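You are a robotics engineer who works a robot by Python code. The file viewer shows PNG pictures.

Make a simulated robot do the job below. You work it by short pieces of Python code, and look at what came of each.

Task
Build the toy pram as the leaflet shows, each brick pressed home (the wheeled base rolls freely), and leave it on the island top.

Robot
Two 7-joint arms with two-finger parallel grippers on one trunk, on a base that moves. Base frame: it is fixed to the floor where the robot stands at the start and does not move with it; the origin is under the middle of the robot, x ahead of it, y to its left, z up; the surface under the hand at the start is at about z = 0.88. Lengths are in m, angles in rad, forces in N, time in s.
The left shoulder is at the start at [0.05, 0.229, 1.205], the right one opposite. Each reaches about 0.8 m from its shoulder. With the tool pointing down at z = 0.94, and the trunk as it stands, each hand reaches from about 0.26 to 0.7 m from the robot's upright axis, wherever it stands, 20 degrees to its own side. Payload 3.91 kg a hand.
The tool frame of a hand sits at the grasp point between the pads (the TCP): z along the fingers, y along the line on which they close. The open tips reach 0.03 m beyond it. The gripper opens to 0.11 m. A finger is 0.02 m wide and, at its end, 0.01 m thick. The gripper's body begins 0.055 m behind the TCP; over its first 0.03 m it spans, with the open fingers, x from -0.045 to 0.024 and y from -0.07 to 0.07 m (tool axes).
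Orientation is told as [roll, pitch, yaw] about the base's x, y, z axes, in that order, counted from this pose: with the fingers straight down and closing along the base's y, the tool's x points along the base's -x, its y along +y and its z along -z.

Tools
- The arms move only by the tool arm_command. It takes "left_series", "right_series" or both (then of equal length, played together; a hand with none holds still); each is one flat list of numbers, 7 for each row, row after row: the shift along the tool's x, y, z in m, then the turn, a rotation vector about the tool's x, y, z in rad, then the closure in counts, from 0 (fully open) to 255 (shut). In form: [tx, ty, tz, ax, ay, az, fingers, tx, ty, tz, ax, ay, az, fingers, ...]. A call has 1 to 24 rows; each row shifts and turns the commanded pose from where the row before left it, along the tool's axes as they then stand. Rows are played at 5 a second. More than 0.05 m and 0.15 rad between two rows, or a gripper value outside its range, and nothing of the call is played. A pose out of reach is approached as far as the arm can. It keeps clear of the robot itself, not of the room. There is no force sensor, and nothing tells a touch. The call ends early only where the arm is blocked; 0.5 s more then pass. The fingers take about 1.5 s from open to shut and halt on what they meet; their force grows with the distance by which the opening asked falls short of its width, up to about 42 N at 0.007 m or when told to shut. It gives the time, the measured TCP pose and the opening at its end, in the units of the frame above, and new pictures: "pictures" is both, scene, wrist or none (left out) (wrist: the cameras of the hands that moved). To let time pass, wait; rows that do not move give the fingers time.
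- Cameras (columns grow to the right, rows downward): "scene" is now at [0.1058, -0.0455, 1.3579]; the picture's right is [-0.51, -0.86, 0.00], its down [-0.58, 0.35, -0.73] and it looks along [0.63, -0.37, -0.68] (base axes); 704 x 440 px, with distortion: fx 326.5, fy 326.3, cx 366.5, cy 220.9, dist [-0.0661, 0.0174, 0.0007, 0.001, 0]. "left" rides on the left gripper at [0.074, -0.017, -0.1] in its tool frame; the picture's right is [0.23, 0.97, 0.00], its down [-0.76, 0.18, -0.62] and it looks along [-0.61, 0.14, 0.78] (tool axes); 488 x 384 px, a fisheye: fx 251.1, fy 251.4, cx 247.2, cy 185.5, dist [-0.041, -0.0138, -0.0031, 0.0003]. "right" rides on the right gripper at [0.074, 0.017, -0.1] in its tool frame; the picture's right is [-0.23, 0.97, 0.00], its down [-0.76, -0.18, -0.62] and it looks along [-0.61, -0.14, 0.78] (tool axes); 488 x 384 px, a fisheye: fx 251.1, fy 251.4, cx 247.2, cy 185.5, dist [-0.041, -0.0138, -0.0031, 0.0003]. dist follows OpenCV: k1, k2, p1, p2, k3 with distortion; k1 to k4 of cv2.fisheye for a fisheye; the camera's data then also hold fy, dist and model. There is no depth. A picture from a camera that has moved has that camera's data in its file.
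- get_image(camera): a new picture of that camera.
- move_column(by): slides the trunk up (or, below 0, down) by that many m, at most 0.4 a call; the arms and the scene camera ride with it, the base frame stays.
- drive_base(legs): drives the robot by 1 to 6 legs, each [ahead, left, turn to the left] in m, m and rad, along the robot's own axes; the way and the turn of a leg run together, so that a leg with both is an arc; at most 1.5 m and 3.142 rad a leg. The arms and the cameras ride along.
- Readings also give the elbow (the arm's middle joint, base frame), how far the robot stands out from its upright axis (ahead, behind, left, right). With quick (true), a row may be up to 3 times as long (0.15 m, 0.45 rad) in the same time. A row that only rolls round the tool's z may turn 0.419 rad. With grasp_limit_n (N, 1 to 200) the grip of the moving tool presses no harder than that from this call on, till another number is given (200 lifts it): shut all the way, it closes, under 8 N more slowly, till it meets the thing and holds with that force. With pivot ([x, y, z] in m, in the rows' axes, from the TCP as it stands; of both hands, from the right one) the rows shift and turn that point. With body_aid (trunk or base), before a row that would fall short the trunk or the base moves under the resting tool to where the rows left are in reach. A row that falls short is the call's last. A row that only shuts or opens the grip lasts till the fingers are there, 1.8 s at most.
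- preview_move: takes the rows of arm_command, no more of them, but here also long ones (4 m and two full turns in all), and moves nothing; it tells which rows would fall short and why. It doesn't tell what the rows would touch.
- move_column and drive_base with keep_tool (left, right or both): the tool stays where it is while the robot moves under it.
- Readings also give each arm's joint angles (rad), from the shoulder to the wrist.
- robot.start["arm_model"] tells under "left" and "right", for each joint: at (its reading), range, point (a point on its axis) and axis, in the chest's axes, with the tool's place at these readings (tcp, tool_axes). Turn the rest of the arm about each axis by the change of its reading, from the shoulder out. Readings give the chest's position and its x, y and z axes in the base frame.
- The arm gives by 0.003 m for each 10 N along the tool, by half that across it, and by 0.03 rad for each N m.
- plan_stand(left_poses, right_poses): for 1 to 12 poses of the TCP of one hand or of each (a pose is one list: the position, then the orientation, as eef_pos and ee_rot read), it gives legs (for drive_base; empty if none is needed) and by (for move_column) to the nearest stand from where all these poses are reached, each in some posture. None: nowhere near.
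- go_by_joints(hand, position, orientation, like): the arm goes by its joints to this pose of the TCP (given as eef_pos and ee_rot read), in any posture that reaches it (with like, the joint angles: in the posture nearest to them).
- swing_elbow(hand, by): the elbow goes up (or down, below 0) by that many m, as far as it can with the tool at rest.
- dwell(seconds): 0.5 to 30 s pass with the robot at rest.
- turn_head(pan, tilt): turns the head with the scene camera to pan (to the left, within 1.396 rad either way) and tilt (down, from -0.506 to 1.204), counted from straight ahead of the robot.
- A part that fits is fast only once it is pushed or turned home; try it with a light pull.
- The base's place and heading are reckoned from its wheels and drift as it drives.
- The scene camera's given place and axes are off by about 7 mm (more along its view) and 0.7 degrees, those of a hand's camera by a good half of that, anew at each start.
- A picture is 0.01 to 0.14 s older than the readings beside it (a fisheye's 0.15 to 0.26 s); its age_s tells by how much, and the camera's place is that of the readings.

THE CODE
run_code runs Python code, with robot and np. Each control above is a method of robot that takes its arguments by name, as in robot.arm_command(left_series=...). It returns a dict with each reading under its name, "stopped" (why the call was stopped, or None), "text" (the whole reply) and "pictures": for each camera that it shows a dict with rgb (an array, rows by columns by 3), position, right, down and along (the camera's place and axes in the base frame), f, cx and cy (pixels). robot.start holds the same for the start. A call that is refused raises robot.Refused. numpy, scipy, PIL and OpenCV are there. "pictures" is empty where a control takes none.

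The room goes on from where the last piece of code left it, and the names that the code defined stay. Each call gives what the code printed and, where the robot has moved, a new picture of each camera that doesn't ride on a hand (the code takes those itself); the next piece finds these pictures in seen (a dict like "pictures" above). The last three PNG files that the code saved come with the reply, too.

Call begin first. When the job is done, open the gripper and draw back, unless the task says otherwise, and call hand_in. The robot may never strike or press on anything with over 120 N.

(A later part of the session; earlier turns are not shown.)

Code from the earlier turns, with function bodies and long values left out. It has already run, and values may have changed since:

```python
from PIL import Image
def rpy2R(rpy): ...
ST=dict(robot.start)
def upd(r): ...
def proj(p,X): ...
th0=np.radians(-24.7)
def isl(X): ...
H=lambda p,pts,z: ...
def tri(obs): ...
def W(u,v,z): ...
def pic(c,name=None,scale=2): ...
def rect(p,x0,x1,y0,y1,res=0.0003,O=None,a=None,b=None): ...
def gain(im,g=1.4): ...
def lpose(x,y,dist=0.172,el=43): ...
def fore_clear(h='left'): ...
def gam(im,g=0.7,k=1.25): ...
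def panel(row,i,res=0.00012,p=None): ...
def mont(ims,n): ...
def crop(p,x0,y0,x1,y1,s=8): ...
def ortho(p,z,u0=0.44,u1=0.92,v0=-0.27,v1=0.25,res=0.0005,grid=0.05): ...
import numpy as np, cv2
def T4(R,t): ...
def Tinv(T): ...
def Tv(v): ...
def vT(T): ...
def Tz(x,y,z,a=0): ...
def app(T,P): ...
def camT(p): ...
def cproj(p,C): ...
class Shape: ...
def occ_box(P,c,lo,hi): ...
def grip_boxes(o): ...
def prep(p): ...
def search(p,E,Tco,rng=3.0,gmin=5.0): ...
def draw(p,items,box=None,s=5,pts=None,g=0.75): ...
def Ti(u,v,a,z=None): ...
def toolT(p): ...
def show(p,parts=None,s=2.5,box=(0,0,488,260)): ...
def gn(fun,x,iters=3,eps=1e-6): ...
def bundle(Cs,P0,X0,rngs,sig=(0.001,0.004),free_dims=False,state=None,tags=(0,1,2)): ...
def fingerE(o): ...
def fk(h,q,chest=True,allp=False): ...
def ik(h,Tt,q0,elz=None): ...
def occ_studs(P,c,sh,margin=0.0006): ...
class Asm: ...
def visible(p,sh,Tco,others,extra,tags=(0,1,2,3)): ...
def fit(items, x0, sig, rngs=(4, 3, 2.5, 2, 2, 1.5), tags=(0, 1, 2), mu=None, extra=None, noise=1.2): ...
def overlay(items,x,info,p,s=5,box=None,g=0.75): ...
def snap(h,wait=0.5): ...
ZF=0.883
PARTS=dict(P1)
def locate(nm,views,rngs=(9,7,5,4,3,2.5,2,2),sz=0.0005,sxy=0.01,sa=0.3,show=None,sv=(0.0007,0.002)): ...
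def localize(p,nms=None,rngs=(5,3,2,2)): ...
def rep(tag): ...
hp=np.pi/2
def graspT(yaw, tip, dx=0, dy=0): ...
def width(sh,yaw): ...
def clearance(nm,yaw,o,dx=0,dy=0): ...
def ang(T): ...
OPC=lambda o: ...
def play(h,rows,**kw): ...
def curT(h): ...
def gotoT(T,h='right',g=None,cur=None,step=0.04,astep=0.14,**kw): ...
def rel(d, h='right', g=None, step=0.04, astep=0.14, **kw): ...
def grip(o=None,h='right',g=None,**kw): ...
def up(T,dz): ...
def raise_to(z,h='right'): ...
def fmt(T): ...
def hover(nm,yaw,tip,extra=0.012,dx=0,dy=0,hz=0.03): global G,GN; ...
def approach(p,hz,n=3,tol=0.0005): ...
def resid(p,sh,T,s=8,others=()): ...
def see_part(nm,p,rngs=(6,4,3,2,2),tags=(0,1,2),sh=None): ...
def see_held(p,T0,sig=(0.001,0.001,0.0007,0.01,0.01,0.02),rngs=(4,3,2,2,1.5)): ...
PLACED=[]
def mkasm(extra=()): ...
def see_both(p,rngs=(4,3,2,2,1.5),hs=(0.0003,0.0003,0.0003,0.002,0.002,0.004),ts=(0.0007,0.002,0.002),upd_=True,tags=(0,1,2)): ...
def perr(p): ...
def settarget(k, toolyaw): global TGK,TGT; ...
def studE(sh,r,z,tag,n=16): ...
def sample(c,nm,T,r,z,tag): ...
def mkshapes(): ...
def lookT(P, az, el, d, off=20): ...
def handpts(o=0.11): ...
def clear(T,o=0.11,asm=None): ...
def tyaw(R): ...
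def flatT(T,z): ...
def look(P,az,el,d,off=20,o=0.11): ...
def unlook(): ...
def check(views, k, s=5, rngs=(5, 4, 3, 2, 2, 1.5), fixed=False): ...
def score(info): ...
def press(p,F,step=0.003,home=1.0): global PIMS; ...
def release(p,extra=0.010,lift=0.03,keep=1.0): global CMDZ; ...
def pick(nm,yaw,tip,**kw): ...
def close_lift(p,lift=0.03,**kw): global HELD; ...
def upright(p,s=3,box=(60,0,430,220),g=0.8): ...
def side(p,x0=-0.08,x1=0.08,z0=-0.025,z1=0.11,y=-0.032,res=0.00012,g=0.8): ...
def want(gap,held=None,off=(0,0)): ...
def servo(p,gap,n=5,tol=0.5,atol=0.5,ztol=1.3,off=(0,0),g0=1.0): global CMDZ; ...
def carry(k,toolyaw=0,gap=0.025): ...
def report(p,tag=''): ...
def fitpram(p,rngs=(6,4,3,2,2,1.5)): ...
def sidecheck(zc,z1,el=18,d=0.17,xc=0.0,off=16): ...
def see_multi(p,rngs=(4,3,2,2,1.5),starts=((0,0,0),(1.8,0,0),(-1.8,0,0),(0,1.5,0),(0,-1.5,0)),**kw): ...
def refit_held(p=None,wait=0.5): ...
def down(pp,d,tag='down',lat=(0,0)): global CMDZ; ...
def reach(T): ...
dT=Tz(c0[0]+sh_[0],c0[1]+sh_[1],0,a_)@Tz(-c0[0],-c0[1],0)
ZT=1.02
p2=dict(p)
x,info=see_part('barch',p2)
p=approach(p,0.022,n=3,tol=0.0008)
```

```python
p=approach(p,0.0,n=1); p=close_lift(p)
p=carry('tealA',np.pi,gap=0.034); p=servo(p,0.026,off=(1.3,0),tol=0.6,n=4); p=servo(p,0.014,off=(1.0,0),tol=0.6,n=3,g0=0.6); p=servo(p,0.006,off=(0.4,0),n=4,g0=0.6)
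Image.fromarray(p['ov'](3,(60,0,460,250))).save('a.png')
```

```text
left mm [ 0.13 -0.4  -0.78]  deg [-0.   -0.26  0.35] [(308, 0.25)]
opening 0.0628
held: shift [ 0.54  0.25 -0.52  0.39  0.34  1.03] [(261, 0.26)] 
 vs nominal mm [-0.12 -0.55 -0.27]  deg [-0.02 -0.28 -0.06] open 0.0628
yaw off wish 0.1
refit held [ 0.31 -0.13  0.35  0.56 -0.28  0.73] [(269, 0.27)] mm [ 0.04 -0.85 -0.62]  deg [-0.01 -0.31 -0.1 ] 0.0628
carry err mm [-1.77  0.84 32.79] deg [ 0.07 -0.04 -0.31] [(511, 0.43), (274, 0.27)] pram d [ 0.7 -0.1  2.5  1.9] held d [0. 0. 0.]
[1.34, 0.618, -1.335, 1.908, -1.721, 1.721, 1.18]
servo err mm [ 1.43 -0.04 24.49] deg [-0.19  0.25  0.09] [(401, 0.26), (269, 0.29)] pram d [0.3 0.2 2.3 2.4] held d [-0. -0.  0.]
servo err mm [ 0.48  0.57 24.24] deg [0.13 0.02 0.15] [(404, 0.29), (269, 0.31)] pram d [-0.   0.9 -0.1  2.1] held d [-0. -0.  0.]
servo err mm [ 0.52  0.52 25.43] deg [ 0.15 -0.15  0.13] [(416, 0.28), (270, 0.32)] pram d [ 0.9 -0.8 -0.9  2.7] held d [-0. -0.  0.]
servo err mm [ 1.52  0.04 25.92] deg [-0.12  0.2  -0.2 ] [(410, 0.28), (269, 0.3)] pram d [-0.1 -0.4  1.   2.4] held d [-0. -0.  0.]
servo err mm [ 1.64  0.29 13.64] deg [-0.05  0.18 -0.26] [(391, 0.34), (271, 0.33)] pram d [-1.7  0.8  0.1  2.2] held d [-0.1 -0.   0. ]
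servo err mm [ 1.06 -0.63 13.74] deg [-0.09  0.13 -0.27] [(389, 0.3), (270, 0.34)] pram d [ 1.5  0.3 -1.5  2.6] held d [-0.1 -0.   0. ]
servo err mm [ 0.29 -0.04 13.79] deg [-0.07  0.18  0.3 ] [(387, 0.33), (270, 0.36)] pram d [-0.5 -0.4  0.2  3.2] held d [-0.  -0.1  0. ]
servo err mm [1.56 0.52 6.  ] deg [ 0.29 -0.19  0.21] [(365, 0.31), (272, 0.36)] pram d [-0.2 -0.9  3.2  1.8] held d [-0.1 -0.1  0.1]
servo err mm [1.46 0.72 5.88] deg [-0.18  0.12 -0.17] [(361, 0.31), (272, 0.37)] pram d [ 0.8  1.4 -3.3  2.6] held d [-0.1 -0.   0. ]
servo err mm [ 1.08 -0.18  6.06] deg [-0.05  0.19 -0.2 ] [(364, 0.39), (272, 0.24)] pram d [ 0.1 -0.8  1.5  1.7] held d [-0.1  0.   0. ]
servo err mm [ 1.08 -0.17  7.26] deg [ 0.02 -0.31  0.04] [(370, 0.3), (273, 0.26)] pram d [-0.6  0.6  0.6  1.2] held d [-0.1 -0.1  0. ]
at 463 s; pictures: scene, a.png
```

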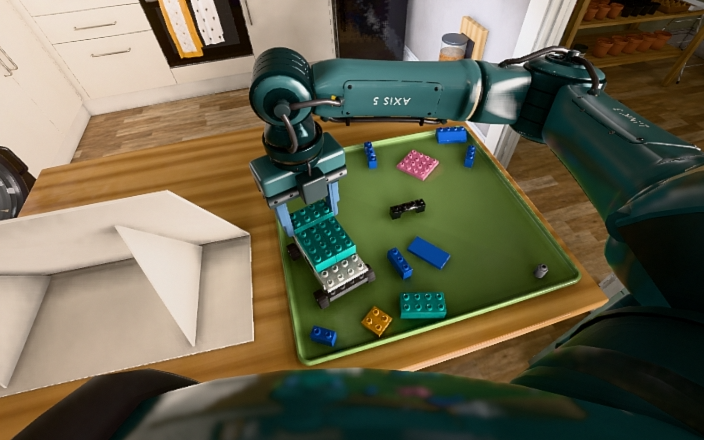

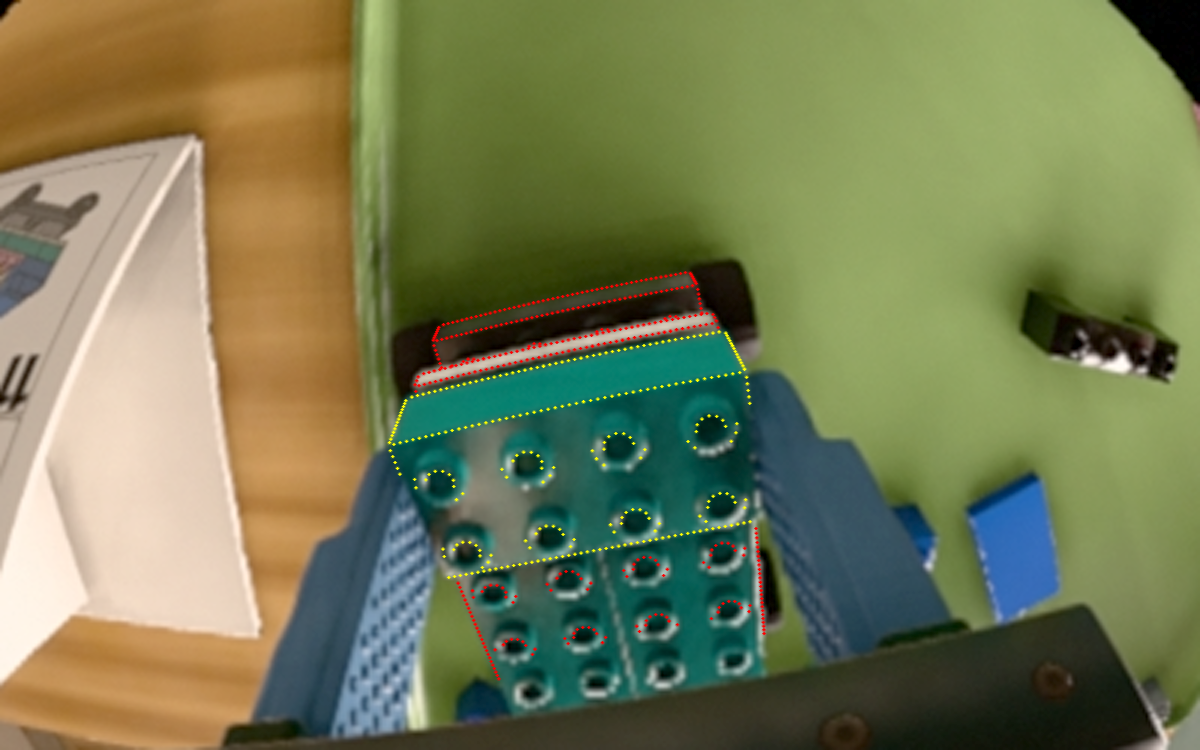

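```python
p=servo(p,0.0055,off=(0.4,0),n=4,g0=0.8,tol=0.45)
e=perr(p)
if abs(e[0]-0.3)<0.6 and abs(e[1])<0.6: p=press(p,55)
Image.fromarray(p['ov'](3,(60,0,460,250))).save('a.png')
```

```text
servo err mm [ 0.54 -1.11  6.58] deg [-0.07 -0.17  0.38] [(358, 0.41), (273, 0.28)] pram d [-2.1  0.2 -5.4  0.3] held d [-0.1 -0.1  0.1]
servo err mm [ 0.51 -1.03  6.62] deg [-0.06 -0.17  0.35] [(364, 0.41), (271, 0.3)] pram d [0.  0.  0.4 0.3] held d [-0.1 -0.1  0.1]
servo err mm [-0.06  0.86  3.51] deg [ 0.24  0.23 -0.4 ] [(358, 0.34), (274, 0.2)] pram d [2.2 0.2 5.7 1.4] held d [-0.1 -0.   0. ]
servo err mm [0.91 0.15 6.88] deg [ 0.18  0.15 -0.18] [(339, 0.4), (274, 0.24)] pram d [-2.4  0.1 -5.6  0.8] held d [-0.1 -0.1  0.1]
at 467 s; pictures: scene, a.png
```

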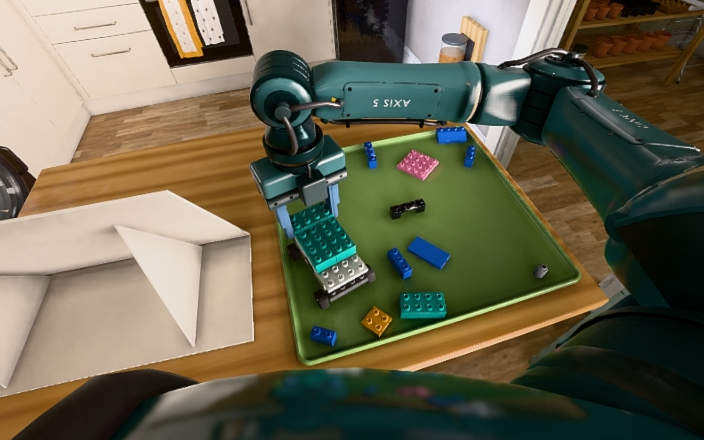

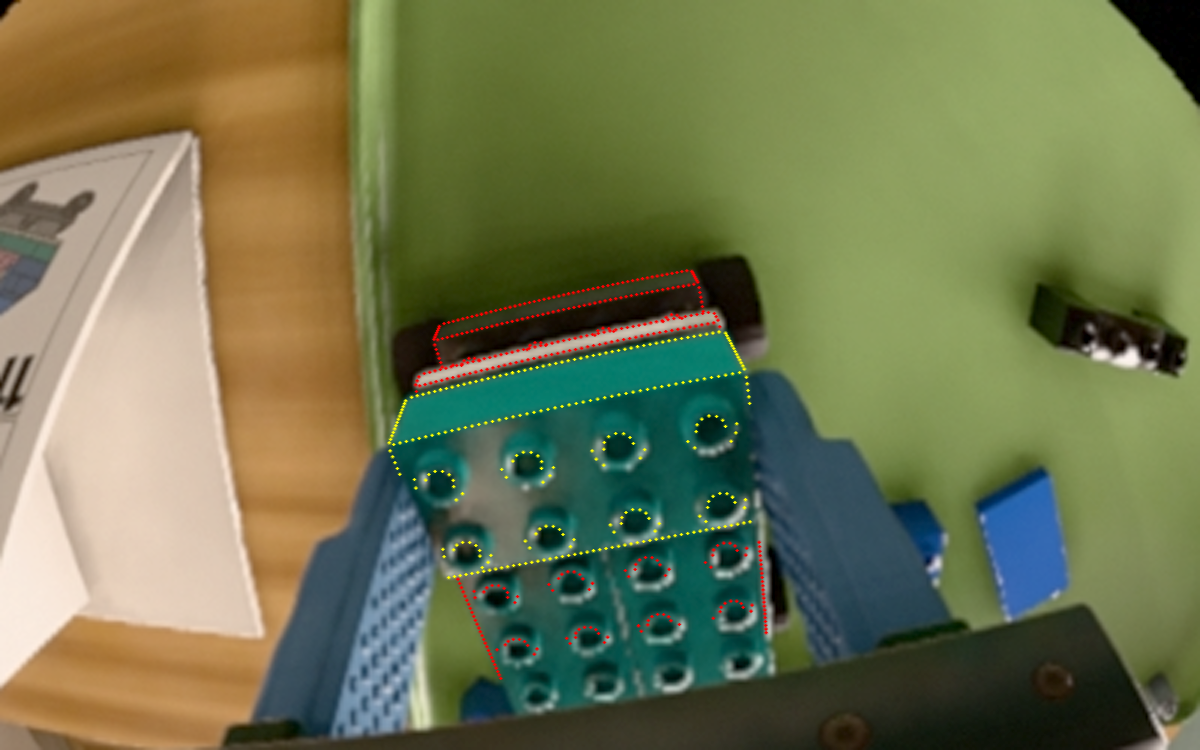

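```python
print(isl(PARTS['base'][1][:3,3]),ang(PARTS['base'][1]))
p=down(p,0.004); p=down(p,0.003); p=down(p,0.003)
Image.fromarray(p['ov'](5,(160,70,340,240))).save('a.png')
```

```text
[[0.6141 0.1512 0.9026]] 16.231617790309315
down cmd 2.9 F~0 z 978.2 err [-0.33  0.29  2.62] [ 0.18  0.12 -0.02] [(358, 0.3), (274, 0.24)] held [ 2.8  0.3 34.3]
down cmd -0.1 F~9 z 978.1 err [-0.32  0.25  2.45] [ 0.22 -0.21 -0.11] [(360, 0.31), (275, 0.24)] held [ 2.8  0.3 34.3]
down cmd -3.1 F~18 z 977.8 err [-0.37  0.27  2.18] [ 0.05 -0.43  0.02] [(357, 0.3), (269, 0.24)] held [ 2.8  0.3 34.3]
at 471 s; pictures: scene, a.png
```

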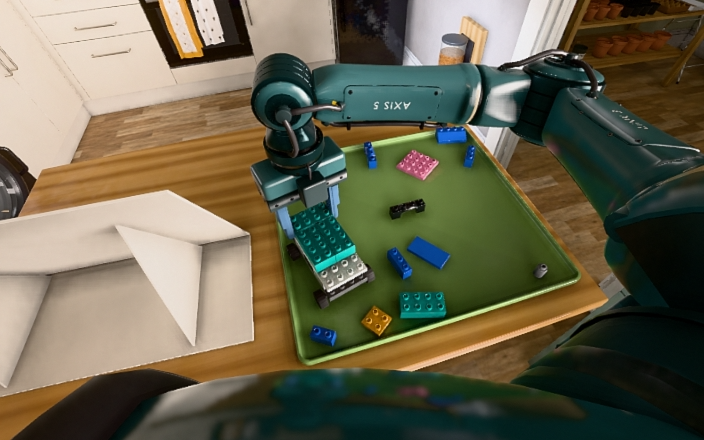

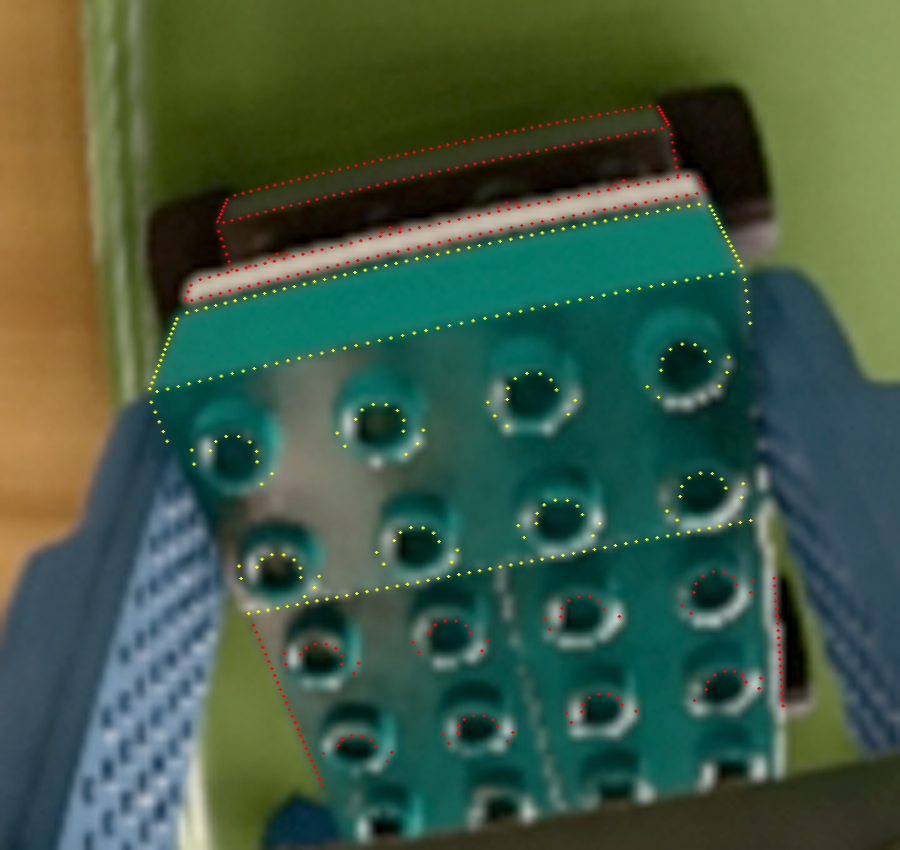

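```python
def press(p,F,step=0.003,lim=1.0):
    global PIMS
    PIMS=[p]
    if CMDZ>2.6: p=down(p,(CMDZ-2.5)/1000); PIMS.append(p)
    while CMDZ>-F*0.3+0.2:
        e=perr(p)
        if np.abs(e[:2]).max()>lim or np.abs(e[3:]).max()>2.0 or p['bad']: print('ABORT: off line'); return p
        p=down(p,min(step,(CMDZ+F*0.3)/1000)); PIMS.append(p)
    return p
p=press(p,57)
Image.fromarray(p['ov'](5,(160,70,340,240))).save('a.png')
```

```text
down cmd -6.1 F~28 z 977.8 err [-0.25  0.1   2.22] [-0.16 -0.67  0.02] [(363, 0.35), (270, 0.25)] held [ 2.8  0.3 34.3]
down cmd -9.1 F~30 z 975.6 err [-0.16  0.31 -0.04] [-0.18 -0.93  0.14] [(355, 0.36), (276, 0.2)] held [ 2.9  0.3 34.5]
down cmd -12.1 F~40 z 975.6 err [-0.27  0.31 -0.24] [-0.19 -1.08  0.18] [(354, 0.3), (225, 0.18)] held [ 2.9  0.3 34.4]
down cmd -15.1 F~49 z 976.4 err [-0.29  0.34 -0.27] [-0.21 -1.22  0.21] [(355, 0.3), (225, 0.19)] held [ 2.9  0.3 34.4]
down cmd -17.1 F~56 z 976.3 err [-0.28  0.31 -0.25] [-0.22 -1.33  0.18] [(352, 0.28), (223, 0.18)] held [ 2.9  0.3 34.4]
at 476 s; pictures: scene, a.png
```

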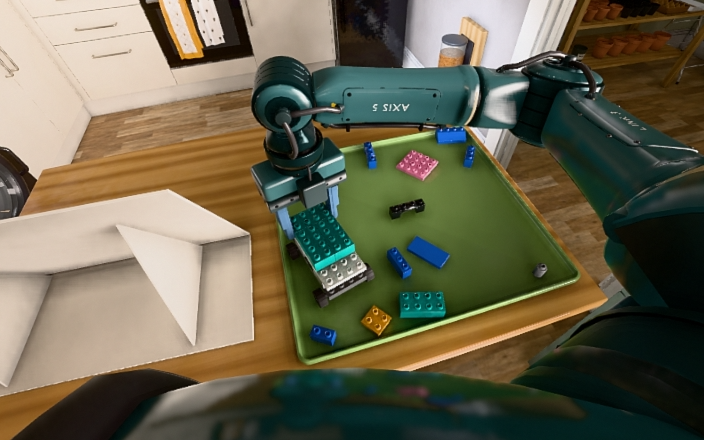

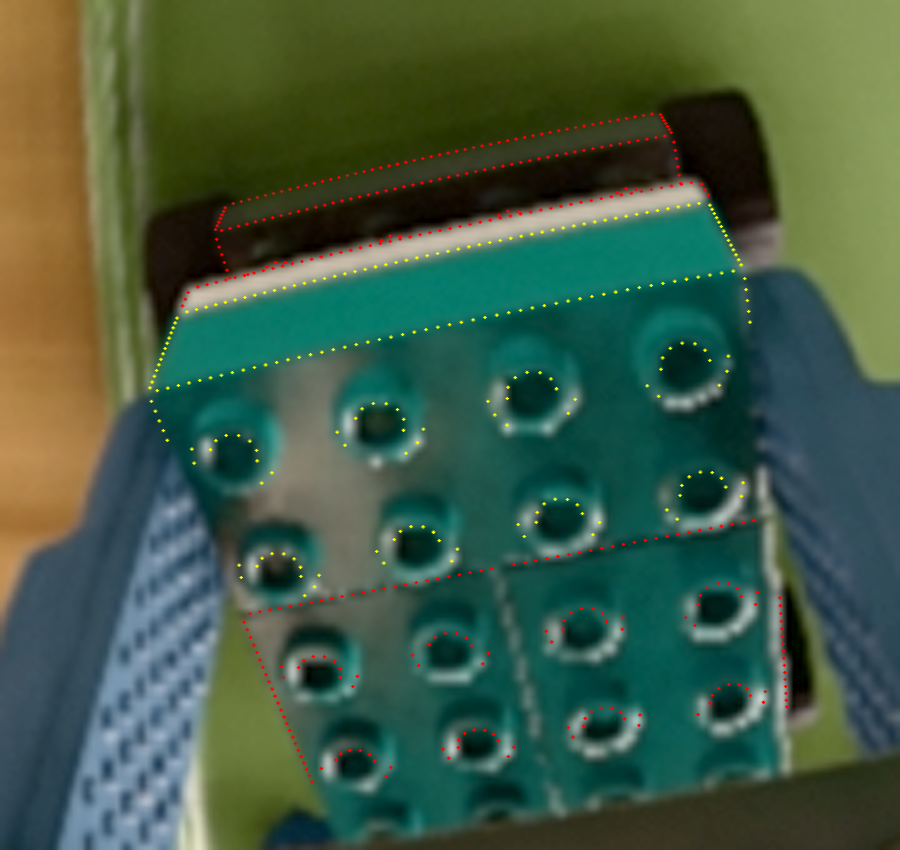

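```python
release(p); PLACED.append('tealA'); ASM=mkasm()
print(reach(lookT([0,-0.032,0.035],270,18,0.18,16)))
v=sidecheck(0.035,0.08)
```

```text
(array([ 1.01,  1.26, -1.25,  1.92, -0.84,  1.02,  1.78]), np.float64(0.0))
look 270 18 (21, 51, 145) [0.766, 1.216, -0.967, 1.943, -0.948, 1.059, 1.864] elbow z 1.1278
pram [0.6145 0.1533 0.9026] 16.3 moved [-3.   2.4  2.4] [(789, 0.33)]
at 489 s; pictures: scene, side.png
```

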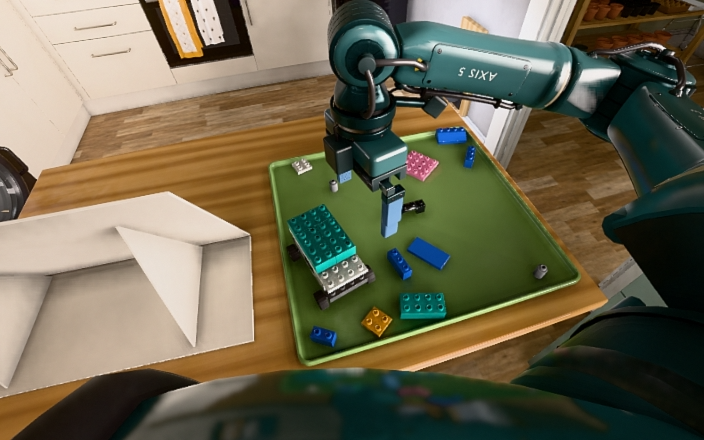

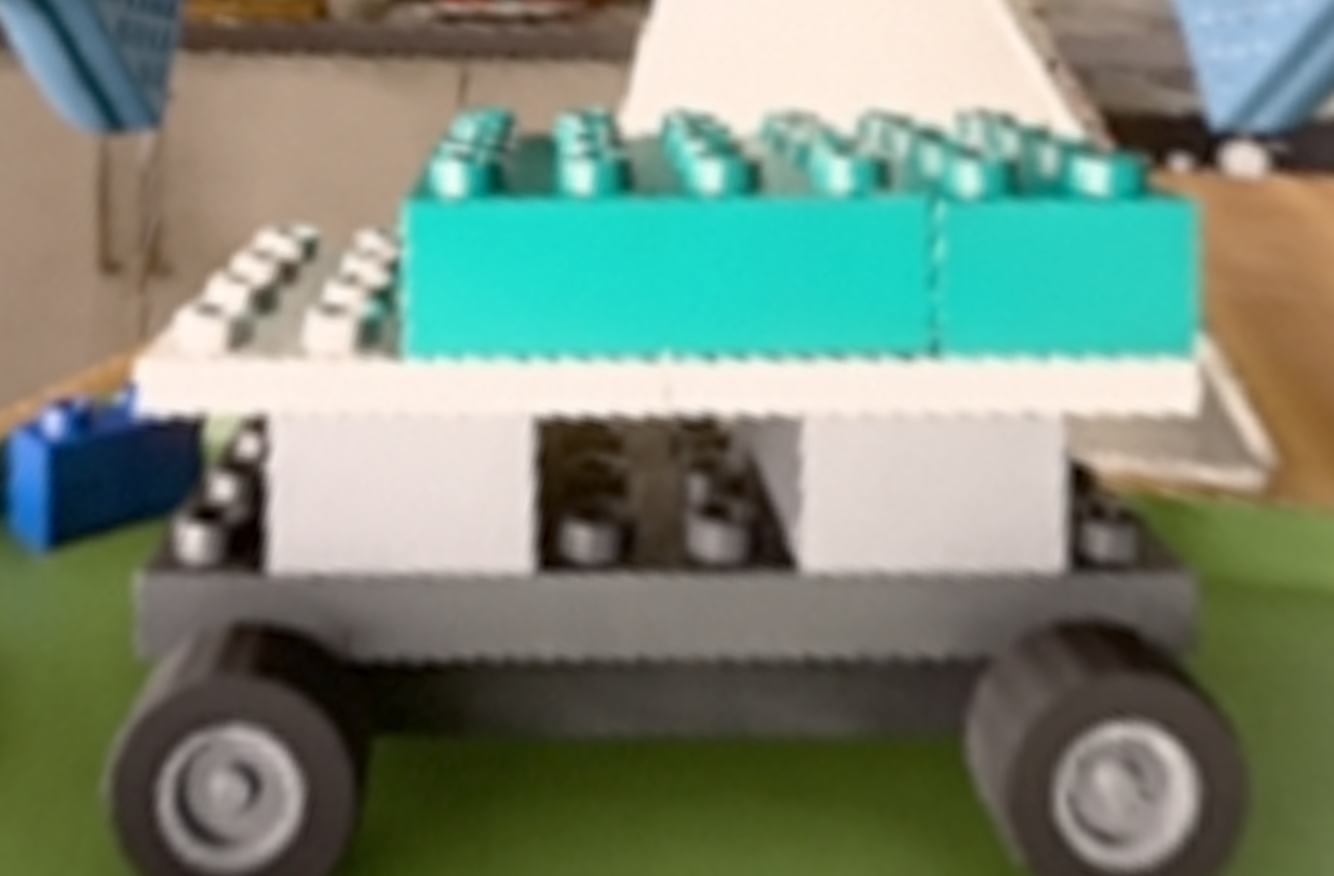

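```python
def seepram(p,ts=(0.0015,0.002,0.002)):
    B=PARTS['base'][1].copy(); best=None
    for s in ((0,0),(2,0),(-2,0),(0,1.5),(0,-1.5)):
        T0=B@Tz(s[0]/1000,s[1]/1000,0)
        its=[(p,ASM,lambda x,T0=T0:Tinv(p['X'])@Tinv(p['tool']@Tv([0,0,x[3],x[4],x[5],0]))@T0@Tz(x[0],x[1],0,x[2]))]
        x,info=fit(its,np.zeros(6),[0.005,0.005,0.05,*ts],(5,4,3,2,2,1.5)); sc=score(info)
        if best is None or sc>best[0]*1.01: best=(sc,its,x,info,T0)
    sc,its,x,info,T0=best; PARTS['base'][1]=T0@Tz(x[0],x[1],0,x[2]); p['toolf']=p['tool']@Tv([0,0,x[3],x[4],x[5],0]); p['info']=info
    p['ov']=lambda s=5,box=None:overlay(its,x,info,p,s,box)
    return app(Tinv(PARTS['base'][1])@p['toolf'],np.array([0,0,0.03]))
def poke(pts,F,yaw=0,o=None,zup=0.012):
    # pts: list of (x,y,z of the surface touched) in the pram frame
    g=255 if o is None else OPC(o)
    first=True
    for (x,y,z) in pts:
        f=lambda h:PARTS['base'][1]@graspT(yaw,z+h,x,y)
        if first:
            raise_to(ZT); T=f(zup); T[2,3]=max(ZT,T[2,3]); r=gotoT(T,g=g); grip(g=g); first=False
            if r.get('bad'): return
        gotoT(f(zup),step=0.02); p=snap('right'); t=seepram(p)
        rel(Tinv(p['toolf'])@f(0.004),step=0.008); p=snap('right'); t=seepram(p); print('poke',(x,y,z),'tip off',((t-[x,y,z])*1000).round(1),p['info']['q'])
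        d=(t[2]-z)+F*0.0003; r=rel([0,0,d],step=0.0025); p=snap('right'); t2=seepram(p); print('   pressed, tip',((t2-[x,y,z])*1000).round(1),p['info']['q'])
        rel([0,0,-(d-0.004)],step=0.003); rel([0,0,-zup],step=0.006)
    return p
p=poke([(0.016,-0.016,0.0605),(0.016,0.016,0.0605),(-0.016,0.016,0.0605),(-0.016,-0.016,0.0605)],50)
Image.fromarray(p['ov'](3,(60,0,460,250))).save('a.png')
v=sidecheck(0.04,0.08,el=14,d=0.15,xc=0.01)
```

```text
poke (0.016, -0.016, 0.0605) tip off [0.3 0.7 4.3] [(673, 0.31)]
   pressed, tip [1.4 0.2 1.5] [(662, 0.38)]
poke (0.016, 0.016, 0.0605) tip off [0.7 0.1 3.3] [(649, 0.28)]
   pressed, tip [ 0.2 -0.8  1.2] [(620, 0.29)]
poke (-0.016, 0.016, 0.0605) tip off [ 0.1 -0.2  3.9] [(542, 0.3)]
   pressed, tip [0.4 0.1 0.8] [(555, 0.33)]
poke (-0.016, -0.016, 0.0605) tip off [1.1 0.3 4.7] [(564, 0.28)]
   pressed, tip [0.  0.6 1. ] [(589, 0.32)]
look 270 14 (16, 42, 137) [0.756, 1.168, -0.976, 1.878, -0.89, 1.063, 1.799] elbow z 1.1218
pram [0.6145 0.1539 0.9026] 16.6 moved [-0.5  3.1  1.1] [(763, 0.28)]
at 539 s; pictures: scene, a.png, side.png
```

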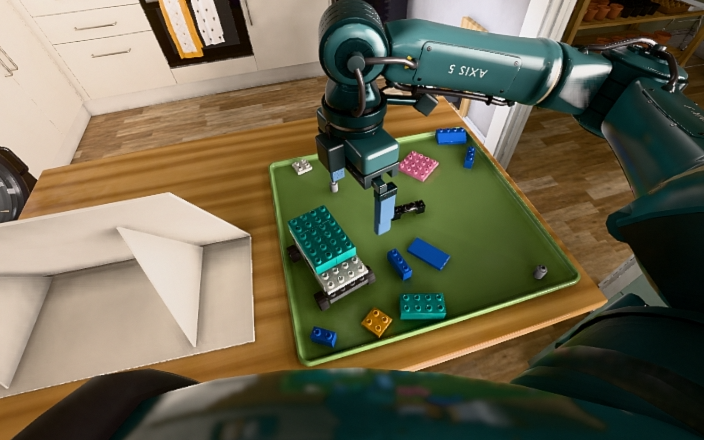

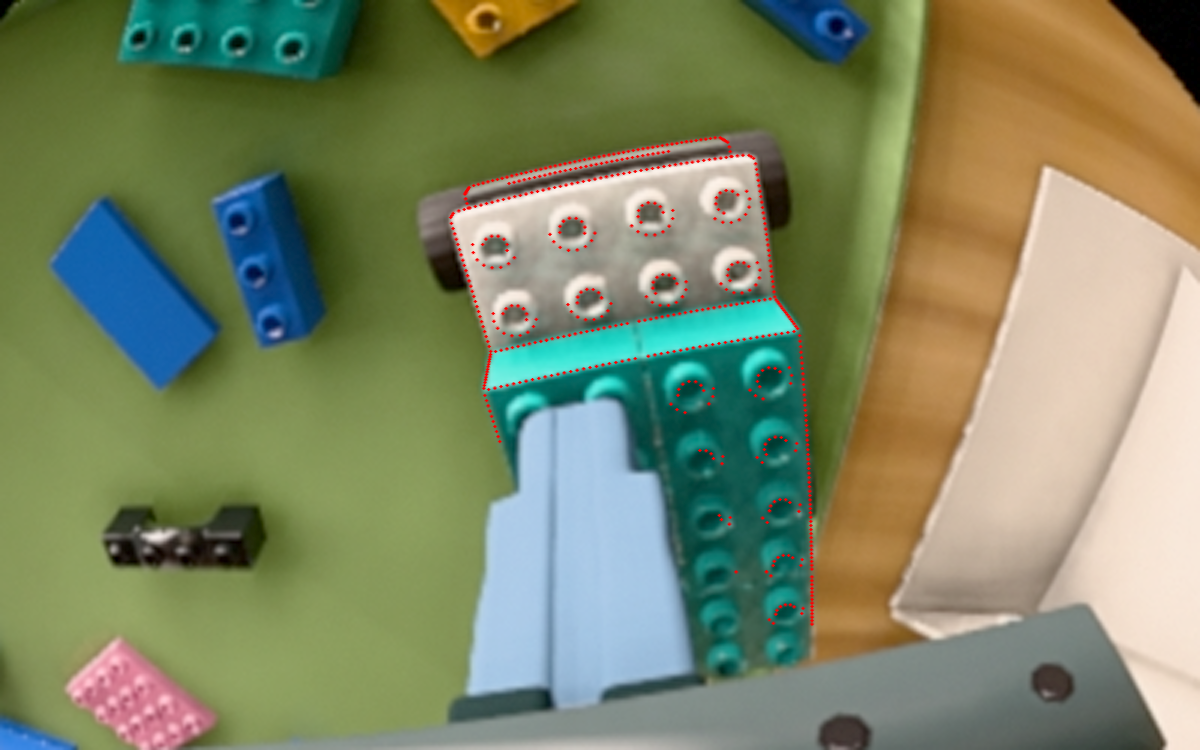

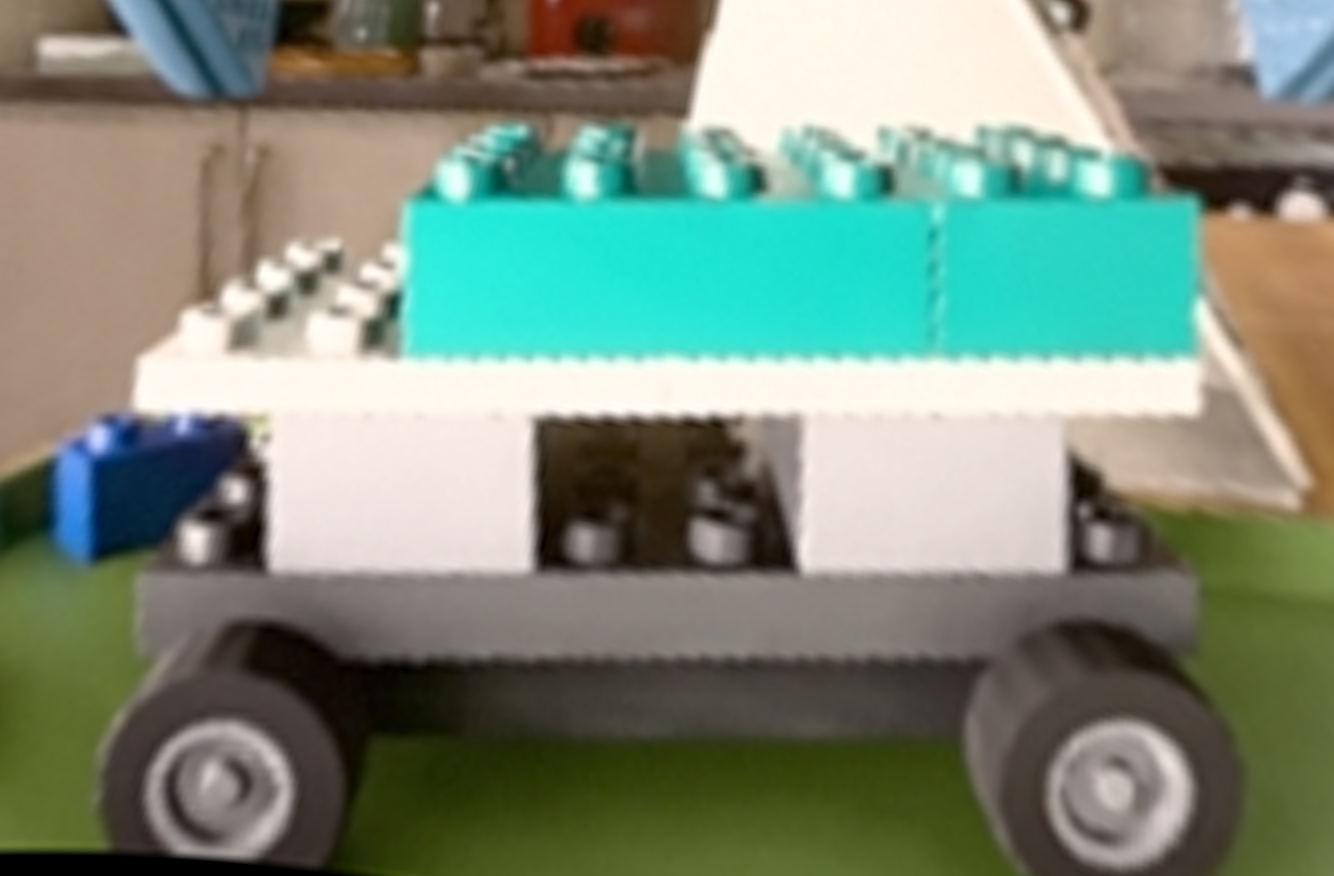

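```python
def regist(nms,T=None):
    gotoT(T if T is not None else T4(rpy2R([0,0,th0]),W(0.64,0.0,1.04))); p=snap('right'); best=None
    for s in ((0,0),(5,0),(-5,0),(0,5),(0,-5)):
        q=dict(p); q['tool']=p['tool']@Tz(s[0]/1000,s[1]/1000,0); Tl,info=localize(q,nms,(8,6,4,3,2,2)); sc=score(info)
        if best is None or sc>best[0]: best=(sc,Tl,info)
    sc,Tl,info=best; dT=p['tool']@Tinv(Tl); c0=W(0.66,0,ZF); sh_=app(dT,c0)-c0; a_=np.arctan2(dT[1,0],dT[0,0]); print('regist',sh_*1000,a_,info['q'])
    dT=Tz(c0[0]+sh_[0],c0[1]+sh_[1],0,a_)@Tz(-c0[0],-c0[1],0)
    for k in PARTS: PARTS[k][1]=dT@PARTS[k][1]
    global RIMT; RIMT=dT@RIMT
RIMT=dT.copy()
raise_to(1.04); gotoT(T4(rpy2R([0,0,th0-1.6]),W(0.66,0.02,1.04)))
r=upd(robot.drive_base(legs=[[-0.05,0,0]])); print(isl([*ST['robot x, y, heading'][:2],0]))
regist(['tile','b13a','black','pink','barch'])
p=hover('teal1',-hp,0.0075,extra=0.009,dy=-0.003); p=approach(p,0.02,n=2,tol=0.0008); Image.fromarray(p['ov'](3,(0,0,488,260))).save('a.png')
```

```text
[[0.1743 0.1819 0.    ]]
regist [-0.4671 -0.8334 -0.2273] 0.0015014220270363869 [(156, 0.14), (177, 0.31), (206, 0.41), (310, 0.31), (30, 0.54)]
part shift [ 1.1492  0.3121 -3.7209  0.2834  0.0408 -0.6102] [(333, 0.28)] open 0.0728 to grasp mm [ 0.18  1.07 30.19]  deg [-0.05  0.23  0.21] q [1.061, 1.084, -1.312, 2.398, -1.876, 1.611, -1.384]
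 left mm [ 0.97 -0.71  0.47]  deg [-0.   -0.19  0.27] [(329, 0.33)]
 left mm [ 0.01  0.26 -1.17]  deg [-0.06  0.23 -0.14] [(322, 0.38)]
at 555 s; pictures: scene, a.png
```

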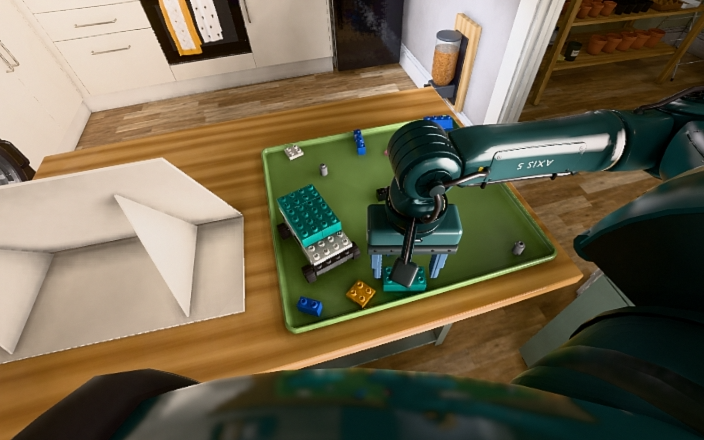

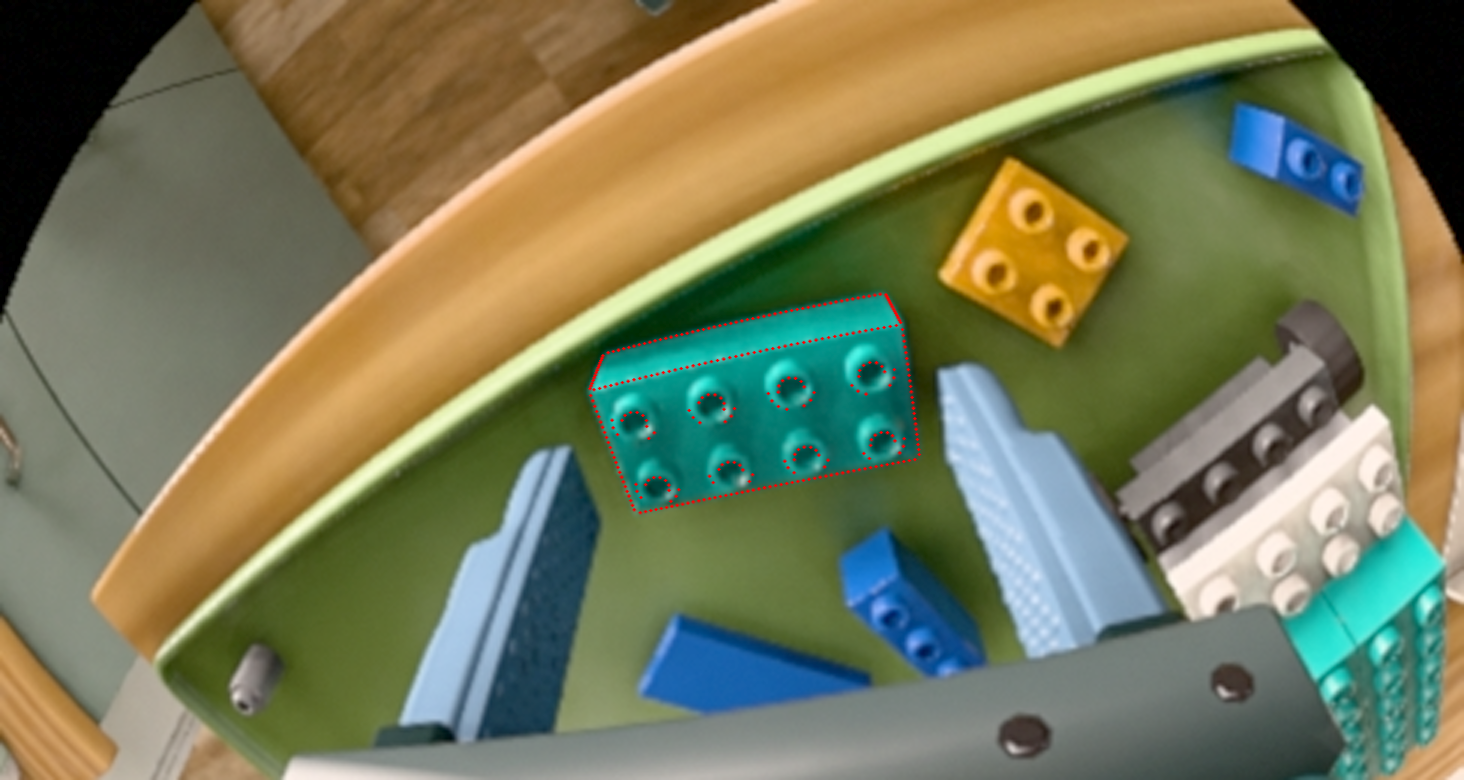

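```python
p=approach(p,0.0,n=1); p=close_lift(p)
p=carry('tealB',0,gap=0.034); p=servo(p,0.026,off=(-1.3,0),tol=0.6,n=4); p=servo(p,0.014,off=(-1.0,0),tol=0.7,n=2,g0=0.6); p=servo(p,0.0065,off=(-0.4,0),n=3,g0=0.6)
Image.fromarray(p['ov'](5,(160,70,340,240))).save('a.png')
```

```text
left mm [-0.86 -0.22  0.97]  deg [ 0.01  0.18 -0.08] [(317, 0.35)]
opening 0.0623
held: shift [ 0.02 -0.09 -0.01  2.31 -0.14  1.3 ] [(273, 0.23)] 
 vs nominal mm [-1.04  0.02  0.99]  deg [-0.    0.31 -0.07] open 0.0623
yaw off wish 0.1
refit held [ 0.12  0.02  0.15  0.92 -0.06 -0.19] [(244, 0.26)] mm [-1.05  0.14  0.84]  deg [-0.01  0.36 -0.06] 0.0623
carry err mm [-1.73  1.51 34.07] deg [-0.16  0.3  -0.04] [(454, 0.36), (246, 0.28)] pram d [ 1.5 -1.  -1.9  1.6] held d [-0.  0. -0.]
[1.306, 0.668, -1.288, 2.079, -1.702, 1.773, -1.857]
servo err mm [-1.67 -0.76 26.07] deg [ 0.1  -0.41  0.01] [(440, 0.33), (258, 0.29)] pram d [-1.2  0.5 -1.1  0.6] held d [-0.  0.  0.]
servo err mm [-1.58 -0.66 26.08] deg [ 0.1  -0.4  -0.02] [(439, 0.37), (257, 0.28)] pram d [-0.1  0.1  1.   0.7] held d [ 0.  0. -0.]
servo err mm [-1.71 -0.65 26.15] deg [-0.07  0.27  0.04] [(434, 0.32), (252, 0.28)] pram d [-0.  -0.3  0.3  1.6] held d [ 0.  0. -0.]
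servo err mm [-1.72 -0.69 26.26] deg [-0.07  0.27  0.1 ] [(435, 0.33), (247, 0.25)] pram d [ 0.  -0.1 -1.1  1.5] held d [ 0.  0. -0.]
servo err mm [-0.95  0.25 13.7 ] deg [-0.03 -0.35 -0.01] [(382, 0.26), (256, 0.31)] pram d [-0.5 -0.3  1.2  1.9] held d [ 0. -0. -0.]
servo err mm [-0.62  0.9   5.92] deg [ 0.26  0.06 -0.1 ] [(375, 0.3), (258, 0.23)] pram d [ 1.1 -1.2  1.6  1.5] held d [0. 0. 0.]
servo err mm [-0.32 -0.49  7.15] deg [ 0.29  0.24 -0.12] [(379, 0.3), (257, 0.28)] pram d [-0.7  1.1 -0.8  0.6] held d [ 0.   0.1 -0. ]
at 569 s; pictures: scene, a.png
```

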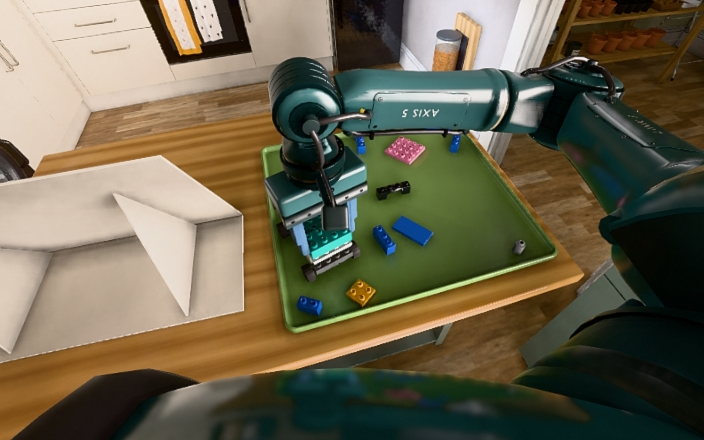

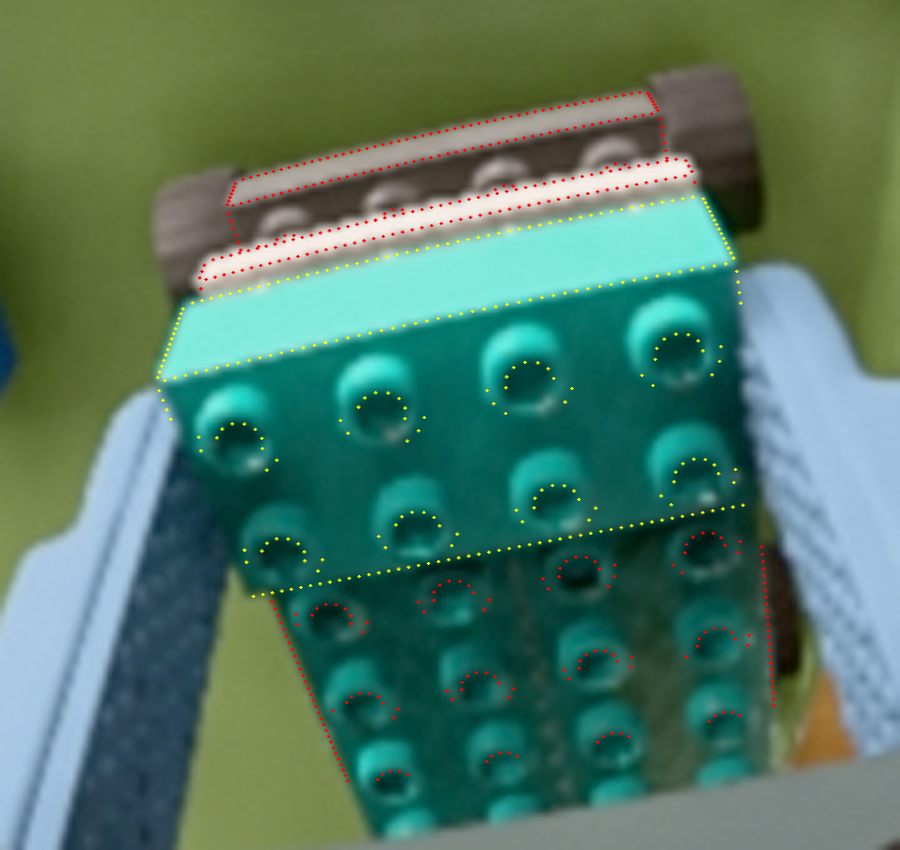

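```python
p=press(p,57)
Image.fromarray(p['ov'](5,(160,70,340,240))).save('a.png')
```

```text
down cmd 2.5 F~3 z 982.4 err [-0.25 -0.17  3.48] [ 0.29  0.24 -0.19] [(364, 0.3), (259, 0.27)] held [ 2.1  0.2 38.4]
down cmd -0.5 F~12 z 982.7 err [-0.24 -0.22  3.13] [ 0.28  0.22 -0.07] [(367, 0.28), (257, 0.32)] held [ 2.1  0.2 38.4]
down cmd -3.5 F~22 z 982.3 err [-0.24 -0.22  2.97] [ 0.28  0.16 -0.11] [(367, 0.28), (258, 0.38)] held [ 2.1  0.2 38.4]
down cmd -6.5 F~25 z 979.8 err [-0.08 -0.2   0.91] [ 0.26  0.24 -0.01] [(313, 0.28), (250, 0.41)] held [ 2.1  0.1 38.1]
down cmd -9.5 F~34 z 979.7 err [ 0.01 -0.22  0.75] [ 0.26  0.35 -0.05] [(310, 0.27), (253, 0.43)] held [ 2.1  0.1 38.2]
down cmd -12.5 F~44 z 979.3 err [-0.26 -0.14  0.56] [0.25 0.72 0.05] [(352, 0.41), (259, 0.42)] held [ 2.1  0.1 38.2]
down cmd -15.5 F~53 z 979.5 err [-0.18 -0.21  0.46] [0.23 0.99 0.04] [(355, 0.37), (257, 0.38)] held [ 2.1  0.2 38.1]
down cmd -17.1 F~59 z 979.5 err [-0.08 -0.24  0.5 ] [0.21 1.22 0.04] [(358, 0.33), (256, 0.44)] held [ 2.1  0.1 38.1]
at 579 s; pictures: scene, a.png
```

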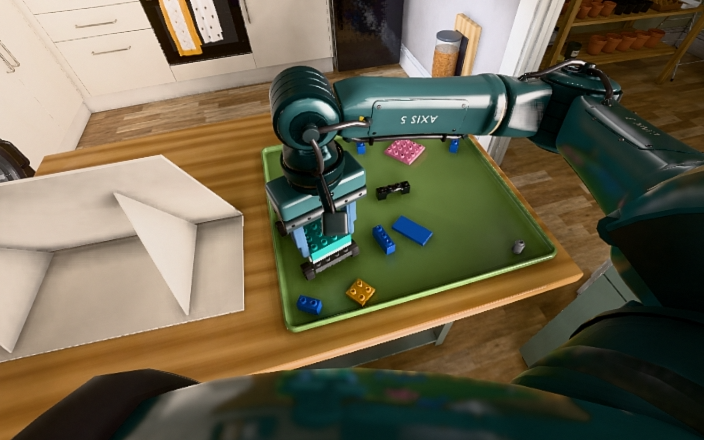

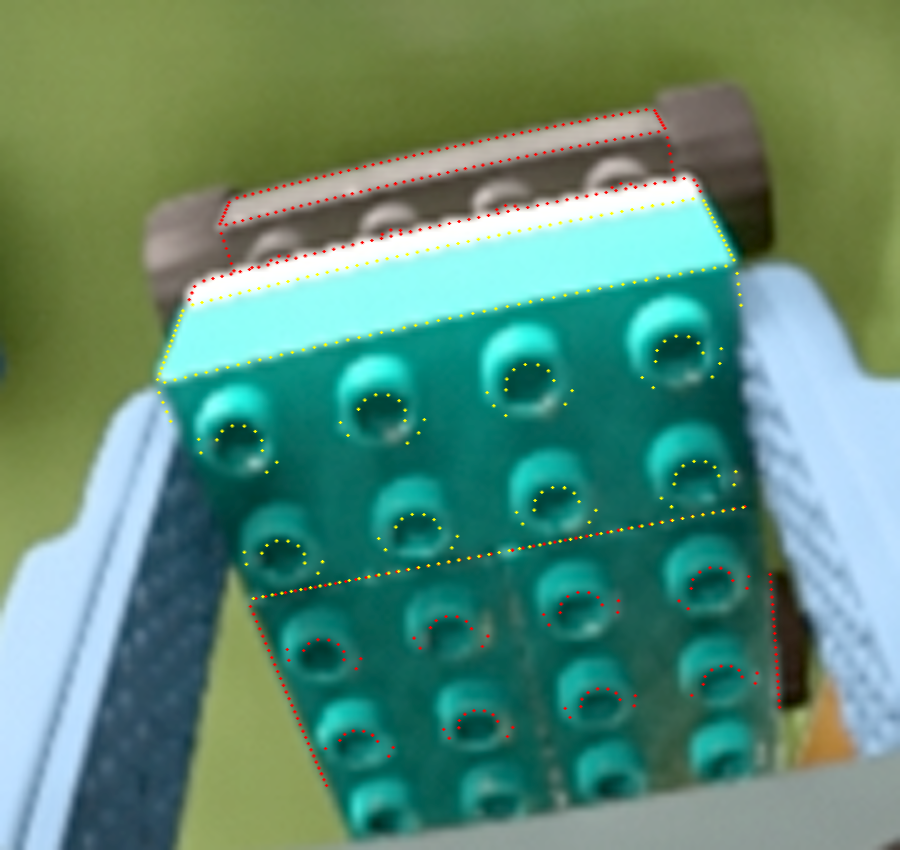

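```python
release(p); PLACED.append('tealB'); ASM=mkasm()
ZS=0.056+0.0053
p=poke([(-0.046,-0.016,ZS),(-0.046,0.016,ZS),(0.046,0.016,ZS),(0.046,-0.016,ZS)],45)
v=sidecheck(0.04,0.08,el=14,d=0.15,xc=0.0)
```

```text
poke (-0.046, -0.016, 0.0613) tip off [-0.3  0.1  4.2] [(461, 0.25)]
   pressed, tip [-1.4 -0.8  1.5] [(441, 0.38)]
poke (-0.046, 0.016, 0.0613) tip off [0.3 0.4 4.1] [(416, 0.27)]
   pressed, tip [-0.4 -0.2  0.9] [(403, 0.23)]
poke (0.046, 0.016, 0.0613) tip off [ 0.2 -0.2  4.3] [(522, 0.32)]
   pressed, tip [ 0.2 -0.1  0.9] [(513, 0.32)]
poke (0.046, -0.016, 0.0613) tip off [0.5 0.6 3.9] [(491, 0.36)]
   pressed, tip [0.9 1.3 1.3] [(481, 0.37)]
look 270 14 (16, 42, 139) [0.744, 1.03, -0.862, 1.726, -0.97, 1.19, 1.836] elbow z 1.0948
pram [0.6128 0.1527 0.9026] 16.4 moved [-1.4  2.  -3.7] [(760, 0.26)]
at 628 s; pictures: scene, side.png
```

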